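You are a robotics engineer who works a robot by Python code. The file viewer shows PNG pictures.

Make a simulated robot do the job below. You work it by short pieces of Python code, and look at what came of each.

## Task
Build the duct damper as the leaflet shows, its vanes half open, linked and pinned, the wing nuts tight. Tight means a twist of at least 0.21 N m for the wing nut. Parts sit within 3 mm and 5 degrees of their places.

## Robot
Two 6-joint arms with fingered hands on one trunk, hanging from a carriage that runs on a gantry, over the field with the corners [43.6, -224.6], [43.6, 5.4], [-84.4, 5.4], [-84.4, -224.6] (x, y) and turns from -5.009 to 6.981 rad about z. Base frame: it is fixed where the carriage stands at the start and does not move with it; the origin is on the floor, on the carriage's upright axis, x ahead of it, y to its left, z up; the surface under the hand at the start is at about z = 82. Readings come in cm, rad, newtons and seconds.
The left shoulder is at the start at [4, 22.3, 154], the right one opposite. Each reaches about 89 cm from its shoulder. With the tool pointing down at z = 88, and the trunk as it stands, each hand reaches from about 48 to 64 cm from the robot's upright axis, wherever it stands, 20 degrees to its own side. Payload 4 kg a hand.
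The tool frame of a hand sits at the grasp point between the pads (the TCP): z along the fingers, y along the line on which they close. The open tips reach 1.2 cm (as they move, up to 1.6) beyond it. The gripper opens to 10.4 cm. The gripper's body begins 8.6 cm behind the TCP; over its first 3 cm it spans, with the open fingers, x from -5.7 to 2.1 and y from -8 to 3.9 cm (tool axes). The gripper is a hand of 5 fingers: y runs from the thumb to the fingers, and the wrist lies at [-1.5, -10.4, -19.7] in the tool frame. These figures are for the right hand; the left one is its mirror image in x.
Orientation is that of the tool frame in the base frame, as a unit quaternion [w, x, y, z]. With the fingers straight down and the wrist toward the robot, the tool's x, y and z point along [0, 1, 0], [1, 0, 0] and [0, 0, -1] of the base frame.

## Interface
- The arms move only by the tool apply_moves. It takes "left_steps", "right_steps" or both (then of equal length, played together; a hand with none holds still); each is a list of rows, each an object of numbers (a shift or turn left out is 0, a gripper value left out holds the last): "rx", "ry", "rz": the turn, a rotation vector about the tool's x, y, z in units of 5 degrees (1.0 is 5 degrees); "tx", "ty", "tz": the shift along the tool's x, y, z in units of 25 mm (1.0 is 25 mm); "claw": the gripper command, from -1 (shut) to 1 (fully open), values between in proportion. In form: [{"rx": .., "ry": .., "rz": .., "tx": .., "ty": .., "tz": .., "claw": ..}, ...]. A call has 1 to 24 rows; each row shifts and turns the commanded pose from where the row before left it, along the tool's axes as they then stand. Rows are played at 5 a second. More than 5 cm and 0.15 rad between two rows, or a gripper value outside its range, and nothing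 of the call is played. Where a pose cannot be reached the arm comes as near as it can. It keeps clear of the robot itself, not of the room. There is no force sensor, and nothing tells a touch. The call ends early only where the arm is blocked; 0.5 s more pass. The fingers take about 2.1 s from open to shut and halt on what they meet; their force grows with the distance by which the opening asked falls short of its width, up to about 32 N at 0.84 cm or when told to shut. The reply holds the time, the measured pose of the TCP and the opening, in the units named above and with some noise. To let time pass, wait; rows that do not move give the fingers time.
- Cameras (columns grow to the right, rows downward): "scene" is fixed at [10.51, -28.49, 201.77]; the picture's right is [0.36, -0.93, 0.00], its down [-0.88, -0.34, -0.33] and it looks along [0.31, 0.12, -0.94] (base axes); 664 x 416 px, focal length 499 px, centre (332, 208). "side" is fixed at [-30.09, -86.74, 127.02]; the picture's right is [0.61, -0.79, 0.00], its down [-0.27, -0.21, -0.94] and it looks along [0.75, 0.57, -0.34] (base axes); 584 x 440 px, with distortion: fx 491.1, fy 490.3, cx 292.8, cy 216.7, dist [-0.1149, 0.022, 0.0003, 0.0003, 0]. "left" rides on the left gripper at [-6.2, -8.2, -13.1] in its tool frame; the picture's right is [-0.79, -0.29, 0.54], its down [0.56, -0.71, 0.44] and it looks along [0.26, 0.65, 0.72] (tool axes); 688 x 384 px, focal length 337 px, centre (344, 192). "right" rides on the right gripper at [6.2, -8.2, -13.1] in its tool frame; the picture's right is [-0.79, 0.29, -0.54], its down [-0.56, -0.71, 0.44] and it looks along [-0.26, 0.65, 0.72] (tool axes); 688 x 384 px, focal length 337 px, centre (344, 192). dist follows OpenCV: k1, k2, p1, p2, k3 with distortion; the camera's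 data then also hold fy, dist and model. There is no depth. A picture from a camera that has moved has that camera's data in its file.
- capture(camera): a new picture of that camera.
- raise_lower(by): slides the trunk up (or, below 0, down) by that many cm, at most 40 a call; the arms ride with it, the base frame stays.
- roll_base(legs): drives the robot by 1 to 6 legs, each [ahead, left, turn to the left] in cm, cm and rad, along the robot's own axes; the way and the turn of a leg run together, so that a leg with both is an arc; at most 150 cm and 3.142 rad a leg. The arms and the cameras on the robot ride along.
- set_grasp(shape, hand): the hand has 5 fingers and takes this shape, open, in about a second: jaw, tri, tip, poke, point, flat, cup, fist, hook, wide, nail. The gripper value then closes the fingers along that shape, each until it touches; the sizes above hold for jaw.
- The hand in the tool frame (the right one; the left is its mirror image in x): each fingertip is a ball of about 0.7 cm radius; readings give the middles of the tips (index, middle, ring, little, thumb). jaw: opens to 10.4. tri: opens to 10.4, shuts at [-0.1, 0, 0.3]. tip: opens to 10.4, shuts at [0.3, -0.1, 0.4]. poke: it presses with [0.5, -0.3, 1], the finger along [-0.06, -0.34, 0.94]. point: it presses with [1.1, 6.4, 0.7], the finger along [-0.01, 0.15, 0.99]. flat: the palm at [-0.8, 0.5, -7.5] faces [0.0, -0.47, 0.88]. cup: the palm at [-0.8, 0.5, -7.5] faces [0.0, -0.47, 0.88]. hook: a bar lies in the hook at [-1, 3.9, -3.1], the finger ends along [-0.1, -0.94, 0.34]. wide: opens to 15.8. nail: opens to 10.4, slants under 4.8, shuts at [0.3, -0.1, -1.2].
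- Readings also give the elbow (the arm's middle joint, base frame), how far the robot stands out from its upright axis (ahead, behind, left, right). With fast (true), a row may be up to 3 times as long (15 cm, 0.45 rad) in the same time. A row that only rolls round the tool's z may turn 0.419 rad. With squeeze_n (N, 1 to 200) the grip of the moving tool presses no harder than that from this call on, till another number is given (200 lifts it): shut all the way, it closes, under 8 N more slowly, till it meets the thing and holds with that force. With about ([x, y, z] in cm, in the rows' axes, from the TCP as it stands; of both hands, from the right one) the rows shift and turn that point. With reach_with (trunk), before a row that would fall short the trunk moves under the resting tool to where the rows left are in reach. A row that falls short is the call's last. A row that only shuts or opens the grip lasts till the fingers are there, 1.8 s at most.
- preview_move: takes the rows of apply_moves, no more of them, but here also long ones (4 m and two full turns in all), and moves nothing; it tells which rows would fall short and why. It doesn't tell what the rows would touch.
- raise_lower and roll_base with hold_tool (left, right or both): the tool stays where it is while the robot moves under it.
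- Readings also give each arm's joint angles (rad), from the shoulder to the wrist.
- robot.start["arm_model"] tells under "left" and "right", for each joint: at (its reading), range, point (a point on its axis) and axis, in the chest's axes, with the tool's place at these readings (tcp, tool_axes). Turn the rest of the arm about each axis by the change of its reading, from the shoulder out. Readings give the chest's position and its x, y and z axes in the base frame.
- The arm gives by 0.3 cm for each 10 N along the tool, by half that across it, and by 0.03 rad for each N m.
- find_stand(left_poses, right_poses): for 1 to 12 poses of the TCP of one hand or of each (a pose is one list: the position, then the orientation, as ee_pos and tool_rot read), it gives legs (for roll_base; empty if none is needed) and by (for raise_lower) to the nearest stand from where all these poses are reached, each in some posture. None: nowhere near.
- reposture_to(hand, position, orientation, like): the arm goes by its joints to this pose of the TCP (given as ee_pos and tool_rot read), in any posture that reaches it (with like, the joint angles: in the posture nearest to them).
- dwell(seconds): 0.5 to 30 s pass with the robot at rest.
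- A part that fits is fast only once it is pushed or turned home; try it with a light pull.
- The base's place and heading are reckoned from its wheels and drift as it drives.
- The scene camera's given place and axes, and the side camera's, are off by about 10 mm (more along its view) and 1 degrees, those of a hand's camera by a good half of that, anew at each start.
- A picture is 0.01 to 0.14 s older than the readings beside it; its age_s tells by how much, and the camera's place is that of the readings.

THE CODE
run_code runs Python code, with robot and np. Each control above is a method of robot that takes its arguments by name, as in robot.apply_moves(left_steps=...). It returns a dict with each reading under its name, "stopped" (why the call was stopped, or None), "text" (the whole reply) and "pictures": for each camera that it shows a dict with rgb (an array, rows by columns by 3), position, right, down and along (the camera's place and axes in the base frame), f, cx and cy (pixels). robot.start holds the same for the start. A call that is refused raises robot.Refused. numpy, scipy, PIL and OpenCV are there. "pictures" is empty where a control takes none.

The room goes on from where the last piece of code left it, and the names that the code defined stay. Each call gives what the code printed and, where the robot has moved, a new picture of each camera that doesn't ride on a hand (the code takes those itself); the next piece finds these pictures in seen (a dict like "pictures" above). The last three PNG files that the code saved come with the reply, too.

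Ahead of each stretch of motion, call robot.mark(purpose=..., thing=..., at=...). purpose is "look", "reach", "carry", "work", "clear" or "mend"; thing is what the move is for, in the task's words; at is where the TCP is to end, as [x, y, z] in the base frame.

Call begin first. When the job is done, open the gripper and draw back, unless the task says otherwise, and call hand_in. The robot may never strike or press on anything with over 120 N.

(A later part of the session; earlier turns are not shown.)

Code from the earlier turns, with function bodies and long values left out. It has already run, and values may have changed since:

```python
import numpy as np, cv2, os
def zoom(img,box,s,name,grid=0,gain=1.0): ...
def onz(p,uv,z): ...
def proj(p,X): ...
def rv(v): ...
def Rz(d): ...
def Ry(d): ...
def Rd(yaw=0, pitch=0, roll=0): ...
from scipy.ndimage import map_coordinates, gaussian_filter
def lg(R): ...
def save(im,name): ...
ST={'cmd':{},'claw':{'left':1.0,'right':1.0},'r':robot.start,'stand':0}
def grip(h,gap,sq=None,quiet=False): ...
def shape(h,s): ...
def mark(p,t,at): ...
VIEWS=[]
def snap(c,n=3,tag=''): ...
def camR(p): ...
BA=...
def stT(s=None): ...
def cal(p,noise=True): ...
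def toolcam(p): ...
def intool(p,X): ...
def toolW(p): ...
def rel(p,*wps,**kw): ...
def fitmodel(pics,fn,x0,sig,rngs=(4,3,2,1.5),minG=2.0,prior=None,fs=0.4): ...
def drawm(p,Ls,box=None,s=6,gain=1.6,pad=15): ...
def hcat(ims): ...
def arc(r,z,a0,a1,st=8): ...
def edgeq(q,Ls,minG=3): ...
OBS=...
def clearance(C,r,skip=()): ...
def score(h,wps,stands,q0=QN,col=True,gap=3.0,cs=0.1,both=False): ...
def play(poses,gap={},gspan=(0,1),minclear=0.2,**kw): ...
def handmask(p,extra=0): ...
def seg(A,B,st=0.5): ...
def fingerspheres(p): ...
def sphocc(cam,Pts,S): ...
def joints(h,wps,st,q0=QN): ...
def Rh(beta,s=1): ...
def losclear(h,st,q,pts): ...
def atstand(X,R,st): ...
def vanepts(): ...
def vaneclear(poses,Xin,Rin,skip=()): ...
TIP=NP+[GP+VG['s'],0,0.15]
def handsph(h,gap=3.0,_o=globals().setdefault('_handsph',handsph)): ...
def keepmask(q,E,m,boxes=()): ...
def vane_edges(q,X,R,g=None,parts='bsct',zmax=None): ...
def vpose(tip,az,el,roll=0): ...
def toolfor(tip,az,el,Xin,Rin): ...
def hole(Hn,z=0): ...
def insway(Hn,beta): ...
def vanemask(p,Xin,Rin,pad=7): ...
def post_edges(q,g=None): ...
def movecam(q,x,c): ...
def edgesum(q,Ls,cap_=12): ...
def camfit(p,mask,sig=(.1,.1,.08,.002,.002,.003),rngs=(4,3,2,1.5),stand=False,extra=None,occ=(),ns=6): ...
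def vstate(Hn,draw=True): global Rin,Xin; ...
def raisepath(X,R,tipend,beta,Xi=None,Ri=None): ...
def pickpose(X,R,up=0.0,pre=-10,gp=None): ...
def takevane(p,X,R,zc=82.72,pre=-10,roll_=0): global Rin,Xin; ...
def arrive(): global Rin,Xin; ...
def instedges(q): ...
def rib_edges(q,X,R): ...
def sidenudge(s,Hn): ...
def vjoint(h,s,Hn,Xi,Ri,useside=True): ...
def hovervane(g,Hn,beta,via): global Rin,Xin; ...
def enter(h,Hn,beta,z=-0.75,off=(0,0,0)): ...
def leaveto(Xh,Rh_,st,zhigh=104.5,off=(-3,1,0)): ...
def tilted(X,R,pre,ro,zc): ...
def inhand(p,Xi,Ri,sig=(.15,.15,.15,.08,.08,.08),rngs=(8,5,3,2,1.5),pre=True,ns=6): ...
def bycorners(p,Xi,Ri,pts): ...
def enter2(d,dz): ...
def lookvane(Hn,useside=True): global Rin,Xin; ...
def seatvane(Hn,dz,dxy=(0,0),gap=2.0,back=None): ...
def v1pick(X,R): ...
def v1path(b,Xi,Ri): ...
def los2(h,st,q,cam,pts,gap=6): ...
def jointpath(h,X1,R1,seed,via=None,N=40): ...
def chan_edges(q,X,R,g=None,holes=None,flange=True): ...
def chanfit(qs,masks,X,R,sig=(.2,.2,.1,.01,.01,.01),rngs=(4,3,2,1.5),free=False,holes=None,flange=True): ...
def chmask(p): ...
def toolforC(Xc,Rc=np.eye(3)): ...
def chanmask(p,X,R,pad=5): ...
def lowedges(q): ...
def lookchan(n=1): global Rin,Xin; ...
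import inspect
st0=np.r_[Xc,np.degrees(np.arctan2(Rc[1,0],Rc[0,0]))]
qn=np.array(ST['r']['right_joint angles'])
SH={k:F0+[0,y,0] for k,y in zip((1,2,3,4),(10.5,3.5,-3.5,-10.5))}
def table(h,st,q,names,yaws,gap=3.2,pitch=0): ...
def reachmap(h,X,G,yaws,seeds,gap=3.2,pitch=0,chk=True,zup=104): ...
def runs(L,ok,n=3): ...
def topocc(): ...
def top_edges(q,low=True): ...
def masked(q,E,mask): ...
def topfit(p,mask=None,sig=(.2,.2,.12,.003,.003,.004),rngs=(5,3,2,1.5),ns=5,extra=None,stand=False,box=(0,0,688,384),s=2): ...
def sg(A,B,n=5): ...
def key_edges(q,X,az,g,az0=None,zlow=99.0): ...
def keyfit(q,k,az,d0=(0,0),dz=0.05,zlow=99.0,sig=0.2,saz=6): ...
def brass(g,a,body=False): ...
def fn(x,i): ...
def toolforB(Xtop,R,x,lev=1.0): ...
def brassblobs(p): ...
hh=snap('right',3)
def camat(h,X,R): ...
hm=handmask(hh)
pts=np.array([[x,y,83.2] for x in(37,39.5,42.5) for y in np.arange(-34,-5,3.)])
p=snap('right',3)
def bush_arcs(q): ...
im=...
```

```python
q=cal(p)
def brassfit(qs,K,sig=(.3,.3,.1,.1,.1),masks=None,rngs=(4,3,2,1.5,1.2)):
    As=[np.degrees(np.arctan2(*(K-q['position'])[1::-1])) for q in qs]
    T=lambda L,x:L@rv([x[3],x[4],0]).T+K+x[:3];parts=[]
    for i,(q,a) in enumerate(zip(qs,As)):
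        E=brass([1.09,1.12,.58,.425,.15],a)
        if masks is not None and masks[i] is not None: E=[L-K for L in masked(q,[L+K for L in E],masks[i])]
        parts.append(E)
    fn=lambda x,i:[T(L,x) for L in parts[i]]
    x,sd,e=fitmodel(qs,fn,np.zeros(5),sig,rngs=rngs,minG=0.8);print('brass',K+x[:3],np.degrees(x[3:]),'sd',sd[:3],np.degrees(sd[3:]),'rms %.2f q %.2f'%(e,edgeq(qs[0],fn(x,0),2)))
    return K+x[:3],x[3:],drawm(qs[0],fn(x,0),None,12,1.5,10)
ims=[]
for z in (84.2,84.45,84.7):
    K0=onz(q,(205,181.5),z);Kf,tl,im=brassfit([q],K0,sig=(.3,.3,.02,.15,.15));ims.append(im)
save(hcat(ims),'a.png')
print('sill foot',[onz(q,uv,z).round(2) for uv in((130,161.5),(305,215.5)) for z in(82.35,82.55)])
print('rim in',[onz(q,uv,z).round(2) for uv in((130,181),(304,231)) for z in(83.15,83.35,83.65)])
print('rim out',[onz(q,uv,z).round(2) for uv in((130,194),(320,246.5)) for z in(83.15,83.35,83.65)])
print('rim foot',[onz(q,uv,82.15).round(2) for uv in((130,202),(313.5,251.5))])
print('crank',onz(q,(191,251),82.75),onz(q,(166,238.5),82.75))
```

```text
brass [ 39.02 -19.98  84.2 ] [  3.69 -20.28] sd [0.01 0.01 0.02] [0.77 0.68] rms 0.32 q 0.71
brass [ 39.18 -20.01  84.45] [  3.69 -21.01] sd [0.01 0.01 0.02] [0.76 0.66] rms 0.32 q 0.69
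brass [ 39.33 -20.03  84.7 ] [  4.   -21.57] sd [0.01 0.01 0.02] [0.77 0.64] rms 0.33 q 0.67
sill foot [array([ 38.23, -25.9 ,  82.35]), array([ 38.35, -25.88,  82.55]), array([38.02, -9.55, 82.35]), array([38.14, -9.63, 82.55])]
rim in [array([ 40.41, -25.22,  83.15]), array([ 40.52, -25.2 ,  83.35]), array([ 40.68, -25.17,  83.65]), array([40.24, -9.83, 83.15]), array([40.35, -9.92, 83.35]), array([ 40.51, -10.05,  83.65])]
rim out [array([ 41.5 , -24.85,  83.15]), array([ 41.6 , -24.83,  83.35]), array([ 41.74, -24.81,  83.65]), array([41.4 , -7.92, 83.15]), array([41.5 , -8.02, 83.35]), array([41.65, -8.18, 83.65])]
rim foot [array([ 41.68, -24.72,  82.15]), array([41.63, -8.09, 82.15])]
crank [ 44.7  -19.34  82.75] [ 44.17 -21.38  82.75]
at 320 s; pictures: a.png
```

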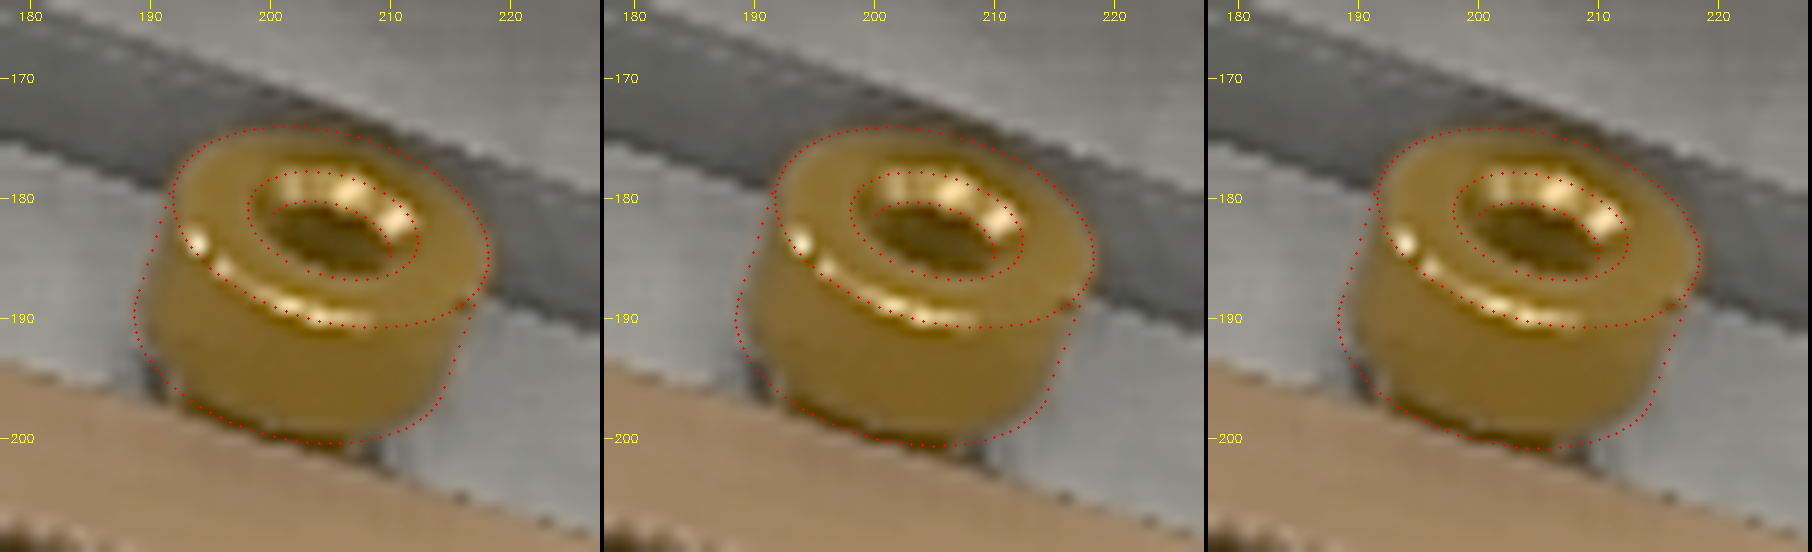

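```python
print(TIP)
for v in VIEWS:
    if v['cam']=='right' and abs(v['tips'][1][2])>2: print(v['id'],round(v['t']),v['tips'][[0,1,4]].tolist())
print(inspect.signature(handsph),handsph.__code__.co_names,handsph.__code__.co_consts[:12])
OBS['nest']=(29,41.65,-44.3,-7.9,82,83.6)
Kf=np.array([39.15,-20.0,84.42]);ax=rv(np.radians([3.7,-21,0]))@[0,0,1];Cf=Kf-0.52*ax;print(Cf,ax)
def Rlean(yaw,lean): return Rz(yaw-90)@Ry(lean)@Rd(90)
print(Rlean(90,35).round(2))
for lean in(30,35,40):
  for yaw in (90,100):
    R=Rlean(yaw,lean);wps=[(Cf+[8,0,12],R),(Cf+[1,0,3],R),(Cf,R)]
    S=handsph('right',3.0);Cs=S[:,:3]@R.T+Cf;D,names=clearance(Cs[None],S[:,3],skip=('nest','sill'));i=np.unravel_index(D.argmin(),D.shape)
    print(lean,yaw,round(D[i],2),i[1],names[i[2]],joints('right',wps,st0,qn)[-1])
for k in (2,3,4):
  for yaw in (75,90,105,120):
    print(k,yaw,joints('right',[(Cf+[8,0,12],Rlean(90,35)),(SH[k]+[0,0,104],Rlean(yaw,56)),(SH[k]+[0,0,99.6],Rlean(yaw,56))],st0,qn)[-1])
```

```text
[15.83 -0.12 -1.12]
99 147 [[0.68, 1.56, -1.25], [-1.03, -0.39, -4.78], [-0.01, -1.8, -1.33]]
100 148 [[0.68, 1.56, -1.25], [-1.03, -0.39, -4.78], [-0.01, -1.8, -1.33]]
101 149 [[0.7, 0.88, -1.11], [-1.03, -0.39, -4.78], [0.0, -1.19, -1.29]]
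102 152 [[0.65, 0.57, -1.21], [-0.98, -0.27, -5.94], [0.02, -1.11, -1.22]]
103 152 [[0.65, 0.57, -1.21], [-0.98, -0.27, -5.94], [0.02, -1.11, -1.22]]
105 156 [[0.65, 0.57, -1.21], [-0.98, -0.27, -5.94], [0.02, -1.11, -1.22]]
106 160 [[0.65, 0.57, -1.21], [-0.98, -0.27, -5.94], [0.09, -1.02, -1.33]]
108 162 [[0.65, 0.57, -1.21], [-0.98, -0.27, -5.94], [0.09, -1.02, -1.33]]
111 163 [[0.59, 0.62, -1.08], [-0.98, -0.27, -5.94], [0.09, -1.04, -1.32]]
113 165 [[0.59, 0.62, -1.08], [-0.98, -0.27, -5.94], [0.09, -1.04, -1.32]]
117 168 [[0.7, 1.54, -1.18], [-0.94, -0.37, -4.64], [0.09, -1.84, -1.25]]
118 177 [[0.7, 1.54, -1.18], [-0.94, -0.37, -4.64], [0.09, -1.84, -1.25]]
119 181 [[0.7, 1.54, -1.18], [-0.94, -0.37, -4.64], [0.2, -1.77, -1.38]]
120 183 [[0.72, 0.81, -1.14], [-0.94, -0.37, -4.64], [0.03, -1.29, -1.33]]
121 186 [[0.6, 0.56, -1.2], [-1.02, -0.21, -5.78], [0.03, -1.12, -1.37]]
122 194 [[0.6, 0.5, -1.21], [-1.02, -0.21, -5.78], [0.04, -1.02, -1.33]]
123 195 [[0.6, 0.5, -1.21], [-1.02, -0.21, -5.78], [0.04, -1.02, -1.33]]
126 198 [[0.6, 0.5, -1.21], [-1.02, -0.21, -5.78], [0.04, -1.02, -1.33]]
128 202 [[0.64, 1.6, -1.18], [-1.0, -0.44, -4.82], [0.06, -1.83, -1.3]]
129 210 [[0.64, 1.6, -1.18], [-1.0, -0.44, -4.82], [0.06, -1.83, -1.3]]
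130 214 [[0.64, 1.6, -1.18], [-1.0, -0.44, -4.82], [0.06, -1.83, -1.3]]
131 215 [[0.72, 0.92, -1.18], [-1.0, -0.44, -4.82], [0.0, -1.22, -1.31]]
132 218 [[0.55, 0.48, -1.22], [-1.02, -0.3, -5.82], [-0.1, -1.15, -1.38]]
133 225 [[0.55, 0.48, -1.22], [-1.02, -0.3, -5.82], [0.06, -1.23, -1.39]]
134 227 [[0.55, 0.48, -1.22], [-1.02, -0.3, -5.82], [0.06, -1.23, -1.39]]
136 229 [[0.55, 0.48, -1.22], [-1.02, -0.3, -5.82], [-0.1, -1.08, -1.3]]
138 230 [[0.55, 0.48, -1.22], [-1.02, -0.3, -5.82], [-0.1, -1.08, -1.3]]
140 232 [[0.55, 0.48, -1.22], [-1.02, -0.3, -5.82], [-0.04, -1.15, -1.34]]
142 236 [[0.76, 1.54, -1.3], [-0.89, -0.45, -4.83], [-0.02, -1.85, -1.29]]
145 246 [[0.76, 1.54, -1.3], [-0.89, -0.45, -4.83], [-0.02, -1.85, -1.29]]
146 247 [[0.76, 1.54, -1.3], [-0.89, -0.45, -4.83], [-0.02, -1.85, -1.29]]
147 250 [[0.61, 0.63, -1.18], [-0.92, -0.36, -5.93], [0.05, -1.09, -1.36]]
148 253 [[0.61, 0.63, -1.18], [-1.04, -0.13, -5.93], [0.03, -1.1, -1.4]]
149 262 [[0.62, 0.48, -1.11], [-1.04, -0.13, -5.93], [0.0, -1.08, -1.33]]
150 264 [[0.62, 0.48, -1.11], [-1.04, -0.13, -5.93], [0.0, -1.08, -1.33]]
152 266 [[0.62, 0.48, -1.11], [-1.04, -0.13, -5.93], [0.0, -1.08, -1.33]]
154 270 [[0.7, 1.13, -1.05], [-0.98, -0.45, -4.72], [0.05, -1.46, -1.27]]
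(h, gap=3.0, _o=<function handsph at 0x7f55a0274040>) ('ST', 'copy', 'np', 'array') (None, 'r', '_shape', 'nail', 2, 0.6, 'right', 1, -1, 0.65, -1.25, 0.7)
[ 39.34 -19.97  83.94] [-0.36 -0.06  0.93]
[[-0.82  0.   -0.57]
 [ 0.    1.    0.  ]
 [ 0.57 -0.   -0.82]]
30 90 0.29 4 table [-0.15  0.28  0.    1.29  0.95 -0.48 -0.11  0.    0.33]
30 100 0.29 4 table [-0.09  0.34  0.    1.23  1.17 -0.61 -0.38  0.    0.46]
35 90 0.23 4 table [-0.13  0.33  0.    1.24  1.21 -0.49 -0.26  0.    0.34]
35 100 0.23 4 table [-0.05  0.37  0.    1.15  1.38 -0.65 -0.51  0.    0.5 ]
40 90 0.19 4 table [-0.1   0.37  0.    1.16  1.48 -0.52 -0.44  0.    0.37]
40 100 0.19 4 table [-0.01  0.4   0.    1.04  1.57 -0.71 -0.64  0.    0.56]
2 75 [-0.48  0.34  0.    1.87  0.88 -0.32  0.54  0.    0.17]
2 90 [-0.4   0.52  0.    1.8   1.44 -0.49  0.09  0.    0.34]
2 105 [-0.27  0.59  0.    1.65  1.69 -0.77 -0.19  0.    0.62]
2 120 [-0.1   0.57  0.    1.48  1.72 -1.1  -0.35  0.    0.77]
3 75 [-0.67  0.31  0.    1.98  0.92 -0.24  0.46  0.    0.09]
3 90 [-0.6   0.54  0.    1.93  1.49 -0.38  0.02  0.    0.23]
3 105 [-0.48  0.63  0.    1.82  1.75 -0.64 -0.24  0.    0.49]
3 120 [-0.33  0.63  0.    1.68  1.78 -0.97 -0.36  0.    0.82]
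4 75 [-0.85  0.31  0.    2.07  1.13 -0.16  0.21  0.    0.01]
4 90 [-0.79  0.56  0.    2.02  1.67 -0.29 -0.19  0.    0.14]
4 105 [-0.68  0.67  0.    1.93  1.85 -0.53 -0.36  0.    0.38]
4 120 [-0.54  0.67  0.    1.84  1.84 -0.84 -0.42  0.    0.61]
at 320 s; pictures: none, as the robot has not moved
```

```python
def align(a,b):
    a=np.array(a,float)/np.linalg.norm(a);b=np.array(b,float)/np.linalg.norm(b);c=np.cross(a,b);s=np.linalg.norm(c)
    return np.eye(3) if s<1e-9 else rv(c/s*np.arctan2(s,a@b))
def pinchpose(C,dirn,R,ti,tt):
    """tool pose with the line thumb->index along dirn and its middle at C"""
    ti=np.array(ti,float);tt=np.array(tt,float);R2=align(R@(ti-tt),dirn)@R;return np.array(C,float)-R2@((ti+tt)/2),R2
yd=np.array([0,1,0])-ax[1]*ax
Xg,Rg=pinchpose(Cf,yd,Rlean(90,34),[0.72,1.75,0.4],[0.0,-1.8,0.25]);print(Xg,Rg.round(2))
print(joints('right',[(Xg-Rg[:,2]*8,Rg),(Xg,Rg)],st0,qn)[-1])
S=handsph('right',3.0);Cs=S[:,:3]@Rg.T+Xg;D,names=clearance(Cs[None],S[:,3],skip=('nest','sill','table'));i=np.unravel_index(D.argmin(),D.shape);print(round(D[i],2),i[1],names[i[2]])
mark('mend','brass bush',Xg)
shape('right','tip')
rel(p,(Xg-Rg[:,2]*9+[0.5,0,0],Rg),(Xg-Rg[:,2]*3.2,Rg),gap=3.3,gspan=(0,0.7))
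p2=snap('right',3);print(ST['r']['right_fingertips'],ST['r']['right_finger_gap']);save(zoom(p2['rgb'],(0,0,688,384),2,None,20,1.3),'a.png')
```

```text
[ 39.81 -20.02  84.  ] [[-0.81  0.17 -0.56]
 [ 0.15  0.99  0.08]
 [ 0.57 -0.02 -0.82]]
[-0.18  0.27  0.    1.3   0.91 -0.38  0.09  0.    0.23]
0.84 33 chan
right t=324.4 pos [ 41.74 -20.39  86.85] err [-0.28 -0.4   0.05] rot err(deg) [ 0.04  0.3  -0.46] gap 3.58 
[[0.68, 2.13, 0.39], [-1.01, -0.41, -4.7], [-2.62, -0.76, -5.48], [-4.25, -1.02, -6.17], [-0.01, -2.87, 0.33]] 3.58
at 324 s; pictures: scene, side, a.png
```

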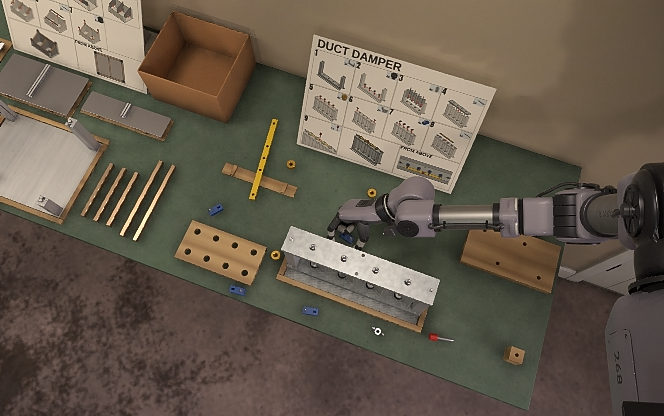

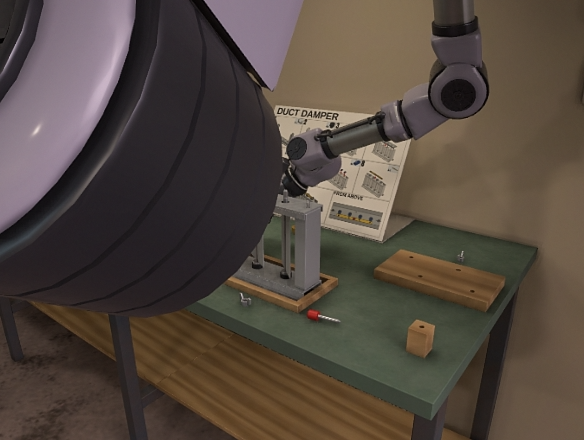

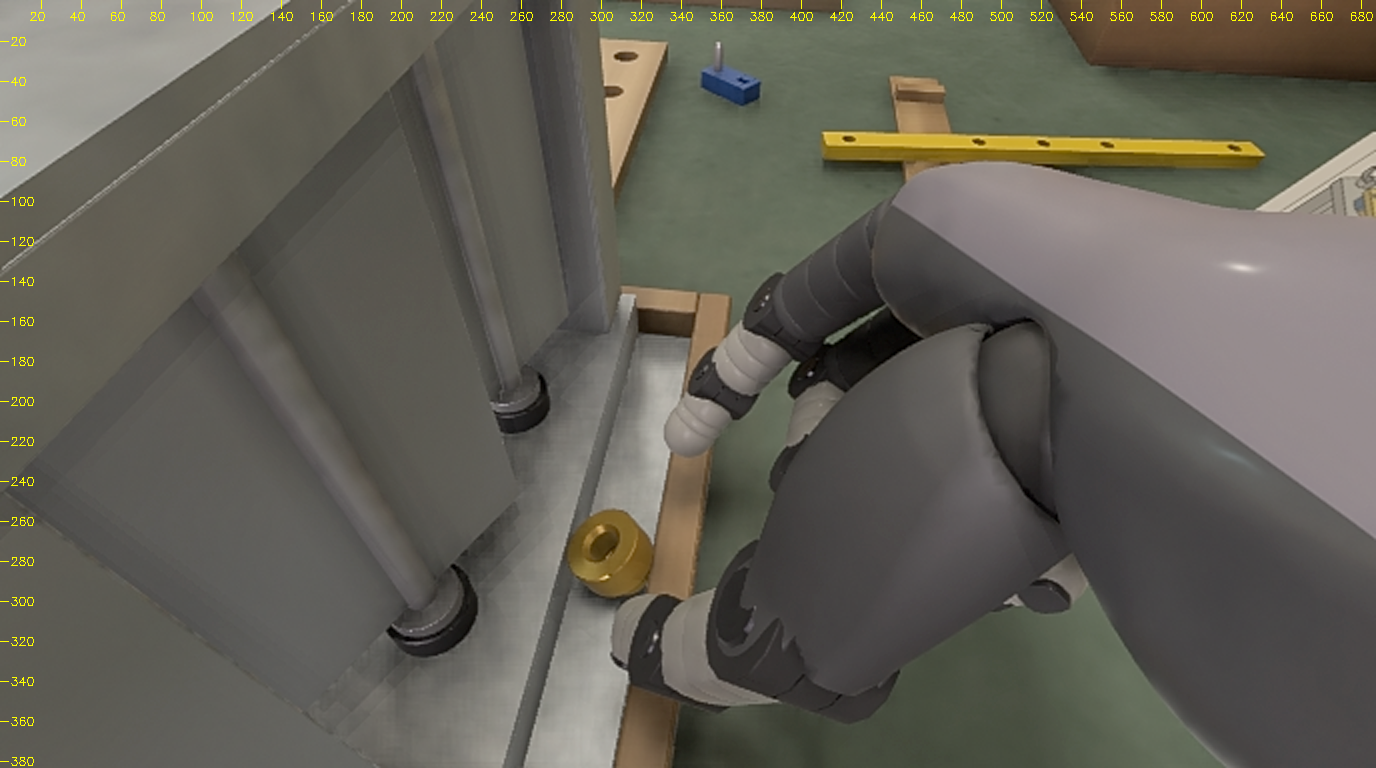

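```python
p2=snap('right',3);print(ST['r']['right_fingertips'],ST['r']['right_finger_gap'])
def lowfit(p,mask,E,sig=(.25,.25,.15,.003,.003,.004),rngs=(5,3,2,1.5),ns=4):
    BA['view'].pop(p['id'],None);q=cal(p);c=q['position'].copy();E=masked(q,E,mask)
    fn=lambda x,k:[(L-c-x[:3])@rv(x[3:6])+c for L in E];res=[];rs=np.random.RandomState(0)
    for i in range(ns):
        x,sd,e=fitmodel([q],fn,rs.randn(6)*np.array(sig)*0.7*(i>0),sig,rngs=rngs,minG=1.5,prior=np.zeros(6));res.append((edgesum(q,fn(x,0))-0.03*np.sum((x/sig)**2),x,sd,e))
    sc,x,sd,e=max(res,key=lambda r:r[0]);print('cam nudge',x[:3],np.degrees(x[3:]),'sd',sd[:3],'rms %.2f q %.2f'%(e,edgeq(q,fn(x,0),2)))
    im=drawm(q,fn(x,0),(0,0,688,384),2,1.2);q2=movecam(q,x,c);q0=cal(p,noise=False);A,_=stT(p['stand']);BA['view'][p['id']]=np.r_[A.T@(q2['position']-q0['position']),A.T@lg(camR(q2)@camR(q0).T)]
    return im
q2=cal(p2);E=[L[len(L)//3:] for L in bush_arcs(q2)[:2]]+[seg([38.13,-25,84.39],[38.13,-21.5,84.39]),seg([38.13,-18.5,84.39],[38.13,-9.6,84.39])]
E+=[arc(0.33,0,0,340,20)+BA['lm'][n] for n in('L1','L2','L3','L4','L5')]
im=lowfit(p2,handmask(p2),E);save(im,'a.png')
q2=cal(p2);Kf,tl,im=brassfit([q2,cal(p)],Kf,sig=(.3,.3,.3,.3,.3));
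print(toolW(p2)[0]);save(im,'b.png')
```

```text
[[0.68, 2.13, 0.39], [-1.01, -0.41, -4.7], [-2.62, -0.76, -5.48], [-4.25, -1.02, -6.17], [-0.01, -2.87, 0.33]] 3.58
cam nudge [-0.13  0.08  0.02] [ 0.12 -0.01  0.13] sd [0.05 0.03 0.07] rms 0.22 q 0.99
brass [ 39.14 -20.    84.38] [  3.15 -20.93] sd [0.01 0.01 0.01] [0.47 0.44] rms 0.34 q 0.69
[ 41.62 -20.24  86.89]
at 324 s; pictures: a.png, b.png
```

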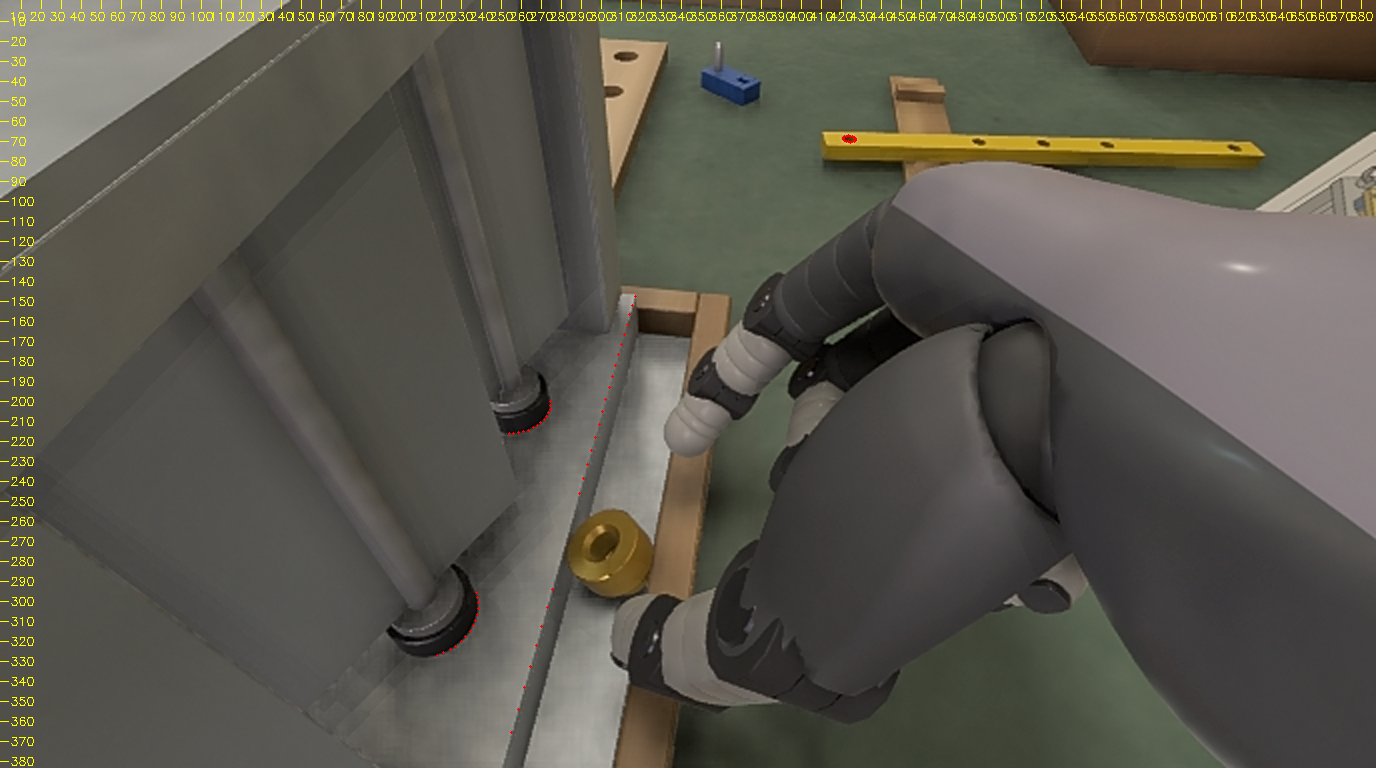

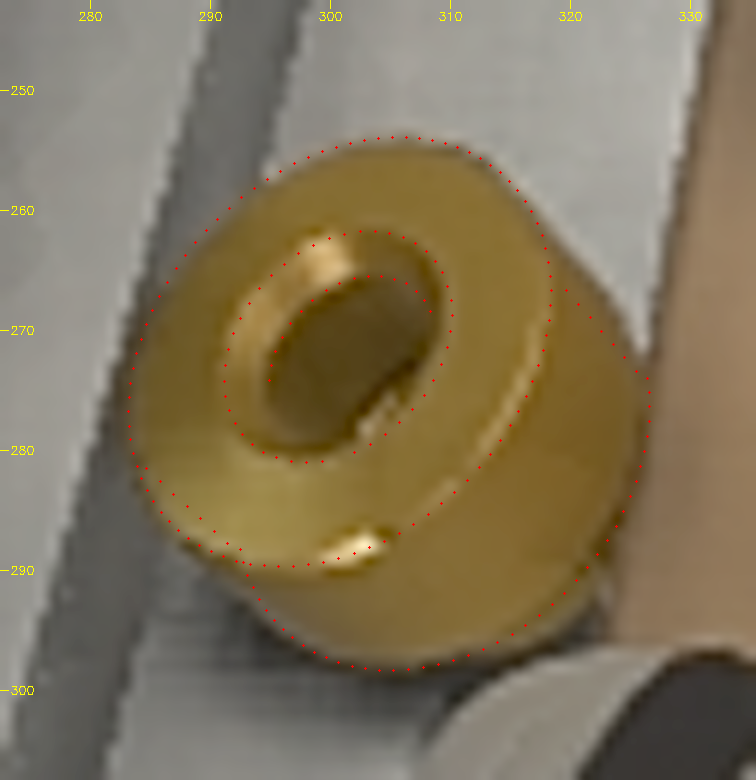

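```python
ax=rv([tl[0],tl[1],0])@[0,0,1];Cf=Kf-0.56*ax;yd=np.array([0,1,0])-ax[1]*ax
Xg,Rg=pinchpose(Cf,yd,Rlean(90,34),[0.66,1.5,0.39],[0.0,-2.1,0.3]);print(Xg)
rel(p2,(Xg-Rg[:,2]*1.0,Rg),(Xg,Rg),v=1.2,minclear=-2)
p3=snap('right',2);im=lowfit(p3,handmask(p3),E);print(toolW(p3)[0]-Xg)
K3,tl3,im=brassfit([cal(p3)],Kf,sig=(.1,.1,.05,.1,.1),masks=[cv2.dilate((handmask(p3,-1.4)).astype(np.uint8),np.ones((1,1)))>1])
print('flange centre in tool',intool(p3,K3-0.56*ax));save(hcat([im,zoom(p3['rgb'],(280,190,400,320),6,None,10,1.3)]),'a.png')
```

```text
[ 39.84 -19.74  83.94]
right clearance -0.38 row 4 sphere 4 nest
right t=325.8 pos [ 40.04 -19.6   84.02] err [-0.21 -0.11  0.17] rot err(deg) [ 0.17  0.43 -0.36] gap 3.23 
cam nudge [-0.12  0.16 -0.06] [0.08 0.11 0.12] sd [0.02 0.02 0.06] rms 0.21 q 0.91
[0.04 0.07 0.07]
brass [ 39.13 -20.03  84.41] [  1.56 -19.35] sd [0.01 0.02 0.04] [0.54 0.56] rms 0.38 q 0.56
flange centre in tool [ 0.33 -0.41  0.4 ]
at 326 s; pictures: scene, side, a.png
```

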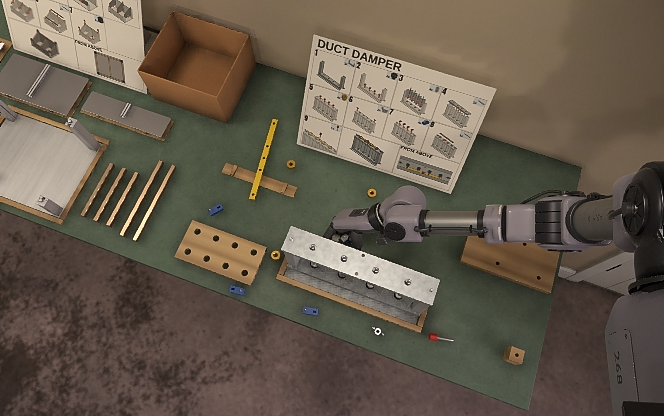

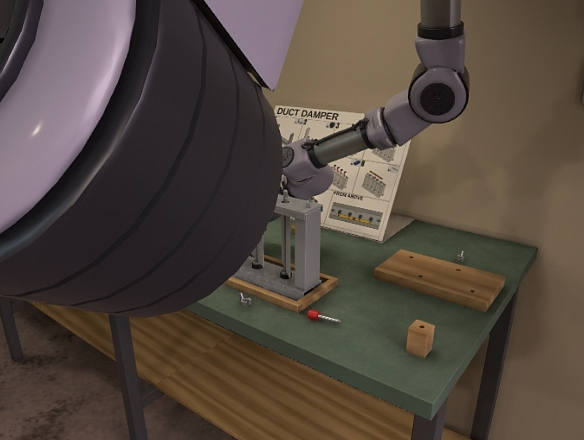

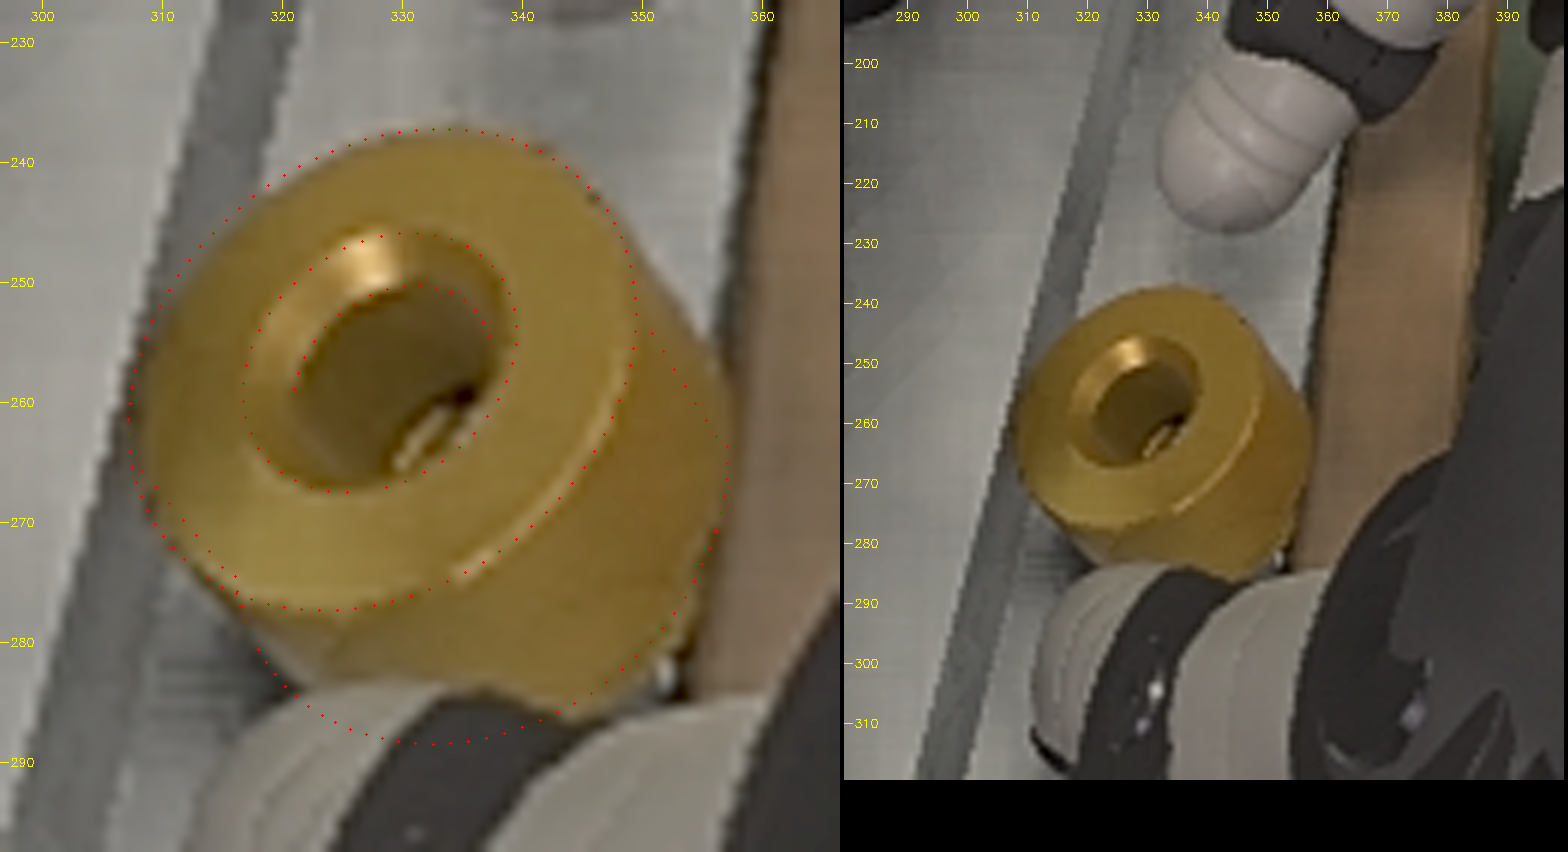

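```python
src3='''
def fsph(p):
    t=p['tips'];S=fingerspheres(p);return np.vstack([S,[np.r_[t[0]+(np.array([0.1,0.9,-1.8]))*s,0.75] for s in(0.4,0.8)]])
def brass_inhand(p,X0,R0_,sig=(.15,.15,.15,.1,.1),ns=4):
    """X0 top centre, R0_ bush axes in the tool frame"""
    tc=toolcam(p);cam=tc['position'];v=R0_.T@(X0-cam);a=np.degrees(np.arctan2(v[1],v[0]));S=fsph(p)+[0,0,0,0.05]
    T=lambda L,x:L@(R0_@rv([x[3],x[4],0])).T+X0+x[:3];res=[];rs=np.random.RandomState(1);base=brass([1.08,1.12,.575,.425,.15],a)
    for i in range(ns):
        x=rs.randn(5)*np.array(sig)*0.6*(i>0)
        for it in range(2):
            parts=[]
            for L in base: parts+=runs(L,~sphocc(cam,T(L,x),S))
            fn=lambda x,k:[T(L,x) for L in parts]
            x,sd,e=fitmodel([tc],fn,x,sig,minG=0.8,prior=np.zeros(5),rngs=(3,2,1.5) if it==0 else (1.5,1.2))
        res.append((edgesum(tc,fn(x,0))-0.03*np.sum((x/sig)**2),x,sd,fn(x,0)))
    s,x,sd,E=max(res,key=lambda r:r[0]);print('bush moved',x[:3],np.degrees(x[3:]),'sd',sd[:3],np.degrees(sd[3:]),'q %.2f'%edgeq(tc,E,2),np.round(sorted(r[0] for r in res)[::-1],1))
    return X0+x[:3],R0_@rv([x[3],x[4],0]),drawm(tc,E,(295,215,390,305),8,1.5)
'''
open('lib19.py','a').write(src3);exec(compile(src3,'lib19c.py','exec'))
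Xw,Rw=toolW(p3);Bx=Rw.T@(K3-Xw);BR=Rw.T@rv([tl3[0],tl3[1],0])
grip('right',0,8)
X,R=ST['cmd']['right'];play({'right':[(X,R)]},minclear=-3)
ph=snap('right',1);print(ph['tips']);Bx,BR,im=brass_inhand(ph,Bx,BR);save(im,'a.png');print(Bx,Bx-0.56*BR[:,2])
```

```text
right t=327.3 pos [ 40.03 -19.64  83.99] err [-0.22 -0.15  0.14] rot err(deg) [ 0.17  0.43 -0.36] gap 1.97 
tips [[0.77, 1.45, 0.4], [-0.98, -0.37, -5.22], [-2.54, -0.67, -6.13], [-4.2, -1.01, -6.68], [-0.05, -1.71, 0.17]]
right clearance -0.50 row 0 sphere 4 nest
right t=328.0 pos [ 40.03 -19.64  83.99] err [-0.22 -0.15  0.14] rot err(deg) [ 0.17  0.43 -0.36] gap 1.97 
[[ 0.77  1.45  0.4 ]
 [-1.09 -0.28 -5.8 ]
 [-2.71 -0.59 -6.57]
 [-4.27 -0.8  -6.98]
 [-0.05 -1.71  0.17]]
bush moved [-0.08  0.13 -0.24] [9.44 8.38] sd [0.02 0.04 0.06] [1.62 0.86] q 0.45 [7.3 6.3 6.2 5.2]
[ 0.7  -0.36 -0.16] [ 0.33 -0.22  0.23]
at 328 s; pictures: scene, side, a.png
```

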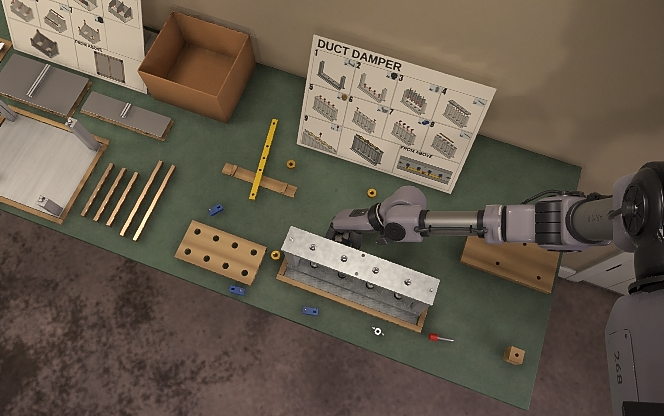

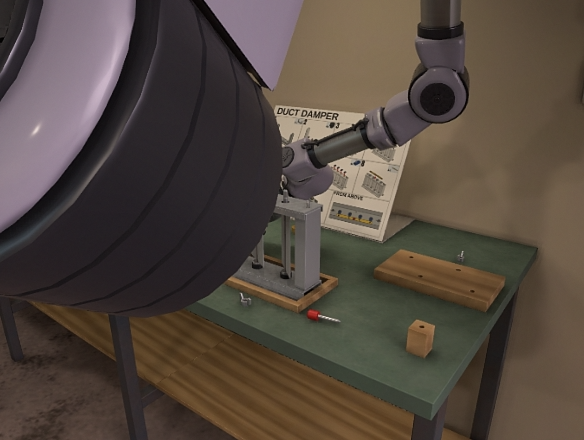

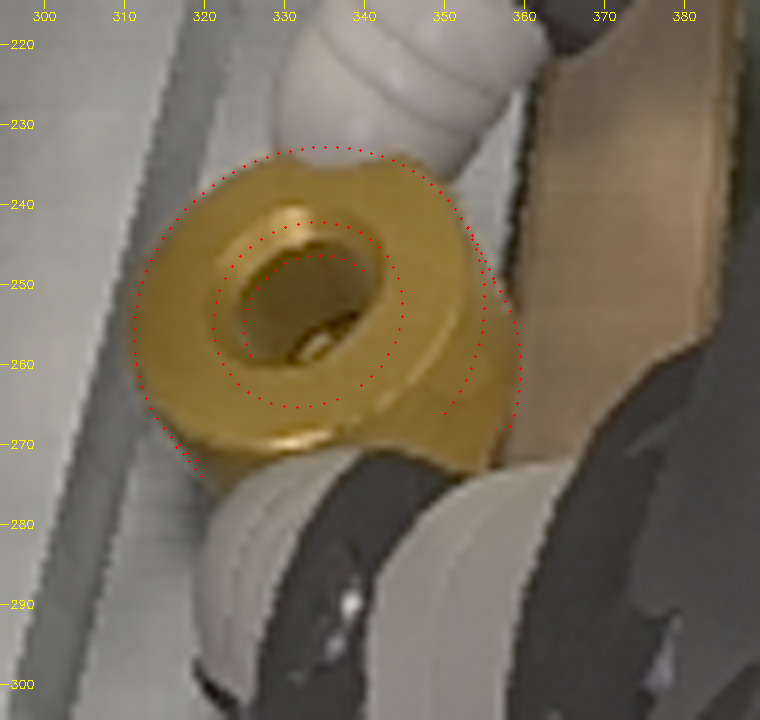

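```python
src3='''
def brass_inhand(p,X0,R0_,sig=(.12,.15,.12,.1,.1),ns=3,spread=1.3,N=400):
    """X0 top centre, R0_ bush axes in the tool frame"""
    tc=toolcam(p);cam=tc['position'];v=R0_.T@(X0-cam);a=np.degrees(np.arctan2(v[1],v[0]));S=fsph(p)+[0,0,0,0.05];sig=np.array(sig)
    c=np.array([0,0,-0.56]);T=lambda L,x:(L-c)@(R0_@rv([x[3],x[4],0])).T+R0_@c+X0+x[:3];res=[];rs=np.random.RandomState(1);base=brass([1.08,1.12,.575,.425,.15],a)
    im=gaussian_filter(np.sqrt(p['rgb'].astype(np.float32)/255)*255,(0.9,0.9,0));Gm=np.minimum(np.sqrt((np.array(np.gradient(im,axis=(0,1)))**2).sum((0,3))),12)
    Pb=np.vstack(base);Pb=Pb[~sphocc(cam,T(Pb,np.zeros(5)),S)];C=rs.randn(N,5)*sig*spread;C[0]=0
    uv=proj(tc,np.vstack([T(Pb,x) for x in C]));sc=map_coordinates(Gm,[uv[:,1],uv[:,0]],order=1).reshape(N,-1).mean(1)-0.03*((C/sig)**2).sum(1)
    for i in np.argsort(-sc)[:ns]:
        x=C[i]
        for it in range(2):
            parts=[]
            for L in base: parts+=runs(L,~sphocc(cam,T(L,x),S))
            fn=lambda x,k:[T(L,x) for L in parts]
            x,sd,e=fitmodel([tc],fn,x,sig,minG=0.8,prior=np.zeros(5),rngs=(2,1.5) if it==0 else (1.5,1.2))
        res.append((edgesum(tc,fn(x,0))-0.03*np.sum((x/sig)**2),x,sd,fn(x,0)))
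    s,x,sd,E=max(res,key=lambda r:r[0]);print('bush moved',x[:3],np.degrees(x[3:]),'sd',sd[:3],np.degrees(sd[3:]),'q %.2f'%edgeq(tc,E,2),np.round(sorted(r[0] for r in res)[::-1],1))
    return T(np.zeros((1,3)),x)[0],R0_@rv([x[3],x[4],0]),drawm(tc,E,(295,215,390,305),8,1.5)
'''
open('lib19.py','a').write(src3);exec(compile(src3,'lib19d.py','exec'))
Bx=Rw.T@(K3-Xw)+[0.03,0.27,0];BR=Rw.T@rv([tl3[0],tl3[1],0])
Bx,BR,im=brass_inhand(ph,Bx,BR);save(im,'a.png');print(Bx,Bx-0.56*BR[:,2],Rw@BR[:,2])
for t_ in ph['tips'][[0,4]]: print((BR.T@(t_-Bx)).round(2))
```

```text
bush moved [-0.02 -0.   -0.14] [-1.13  1.56] sd [0.02 0.04 0.05] [0.7  0.52] q 0.76 [10.8 10.8 10.8]
[ 0.79 -0.2  -0.07] [ 0.35 -0.15  0.27] [-0.31 -0.01  0.95]
[-0.15  1.65 -0.44]
[ 0.13 -1.6  -0.68]
at 328 s; pictures: a.png
```

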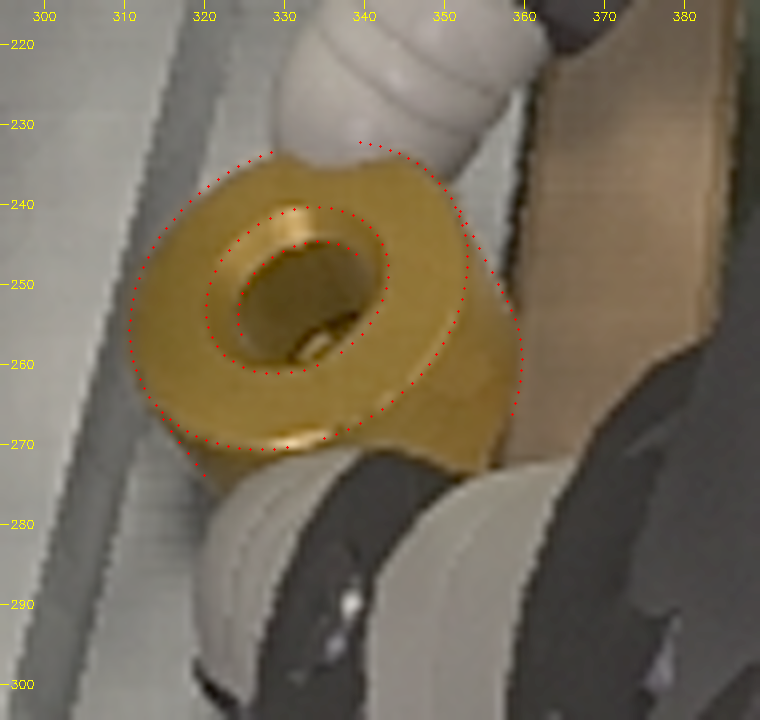

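```python
lowfit(ph,handmask(ph),E);X0,R0w=toolW(ph)
mark('mend','brass bush',X0+[0.8,0,3.2])
rel(ph,(X0+[0.12,0,1.0],R0w),(X0+[0.8,0,3.2],R0w),v=1.2,minclear=-3)
p4=snap('right',1);print(p4['tips'][[0,4]]);Bx,BR,im=brass_inhand(p4,Bx,BR,sig=(.08,.08,.08,.08,.08));save(im,'a.png')
for t_ in p4['tips'][[0,4]]: print((BR.T@(t_-Bx)).round(2))
```

```text
cam nudge [-0.14  0.19 -0.06] [0.07 0.06 0.1 ] sd [0.02 0.02 0.06] rms 0.20 q 0.85
right clearance -0.09 row 0 sphere 4 nest
right t=329.3 pos [ 40.91 -19.79  87.13] err [-0.14 -0.3   0.08] rot err(deg) [ 0.16  0.32 -0.36] gap 1.9 
[[ 0.77  1.45  0.4 ]
 [ 0.01 -1.74  0.28]]
bush moved [0.04 0.03 0.02] [-2.43 -3.19] sd [0.02 0.03 0.05] [0.62 0.57] q 0.70 [10.2 10.2 10.2]
[-0.11  1.61 -0.38]
[ 0.03 -1.64 -0.79]
at 329 s; pictures: scene, side, a.png
```

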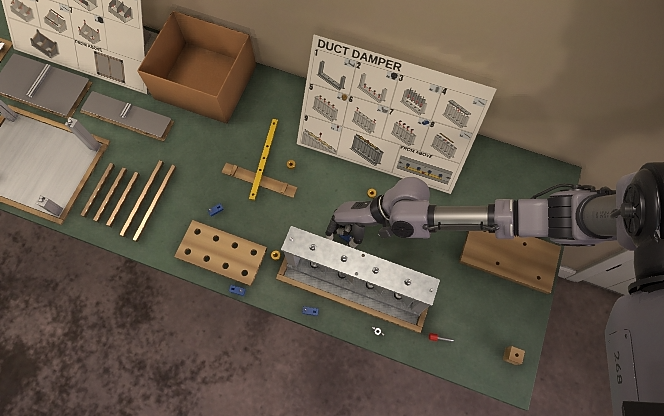

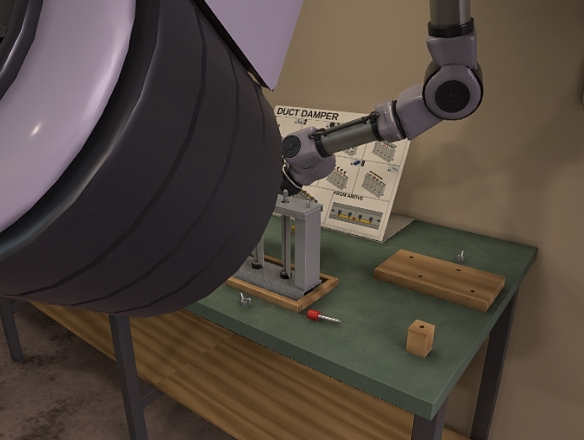

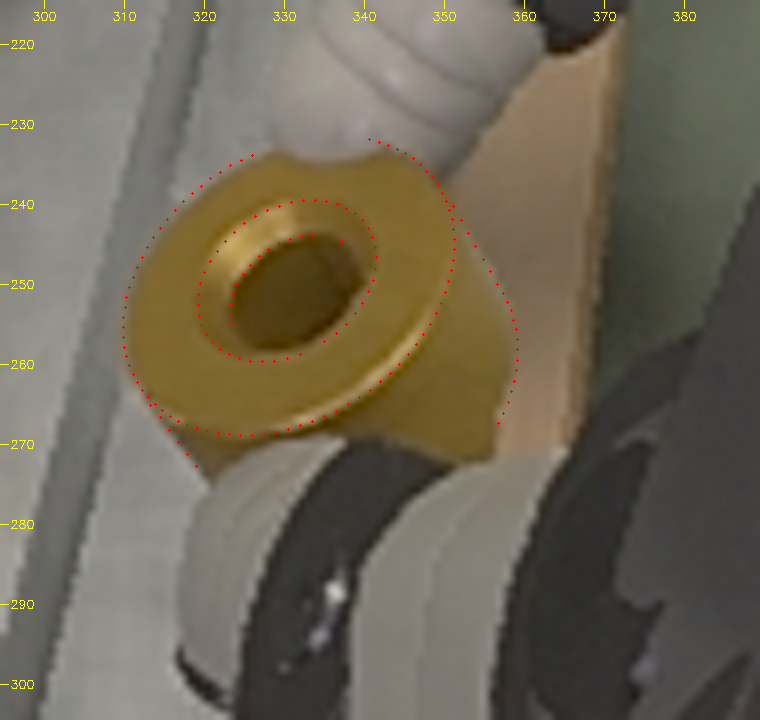

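```python
p5=snap('right',1);print(p5['t'],p4['t'],p5['tips'][[0,4]]);Bx,BR,im=brass_inhand(p5,Bx,BR,sig=(.08,.08,.08,.08,.08),N=60,ns=1)
save(hcat([im,zoom(p4['rgb'],(295,215,390,305),8,None,10,1.5)]),'a.png')
for t_ in p5['tips'][[0,4]]: print((BR.T@(t_-Bx)).round(2))
```

```text
329.3 329.3 [[ 0.77  1.45  0.4 ]
 [ 0.01 -1.74  0.28]]
bush moved [-0.01  0.01  0.01] [ 0.04 -0.2 ] sd [0.02 0.03 0.05] [0.61 0.56] q 0.71 [10.3]
[-0.1   1.6  -0.37]
[ 0.03 -1.65 -0.78]
at 329 s; pictures: a.png
```

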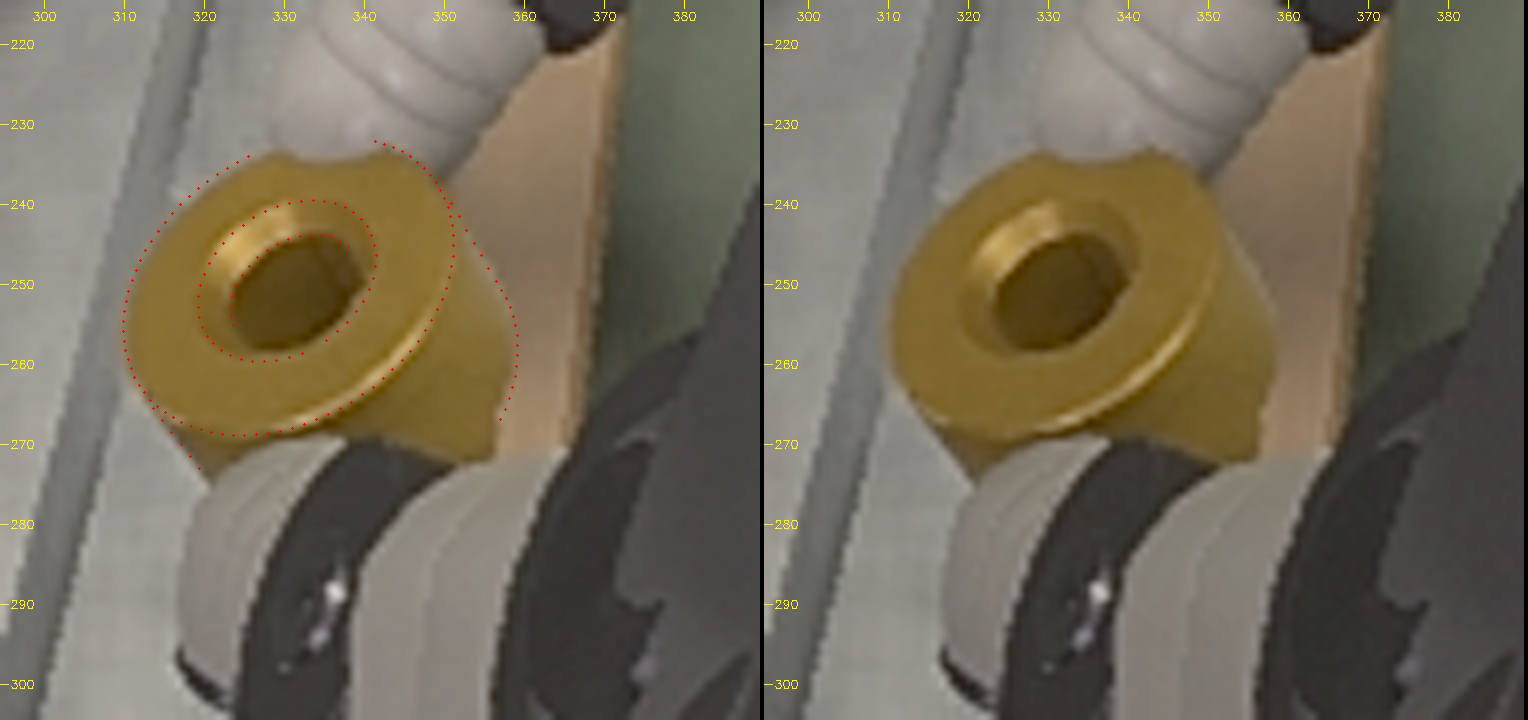

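```python
ST['r']=robot.dwell(seconds=1.0)
p5=snap('right',1);print(p5['t'],p5['tips'][[0,4]],ST['r']['right_finger_gap']);Bx,BR,im=brass_inhand(p5,Bx,BR,sig=(.08,.08,.08,.08,.08),N=60,ns=1)
save(im,'a.png')
for t_ in p5['tips'][[0,4]]: print((BR.T@(t_-Bx)).round(2))
```

```text
330.3 [[ 0.77  1.45  0.4 ]
 [ 0.01 -1.74  0.28]] 1.9
bush moved [0. 0. 0.] [ 0.02 -0.32] sd [0.02 0.03 0.04] [0.6  0.54] q 0.73 [10.4]
[-0.1   1.6  -0.37]
[ 0.03 -1.66 -0.78]
at 330 s; pictures: scene, side, a.png
```

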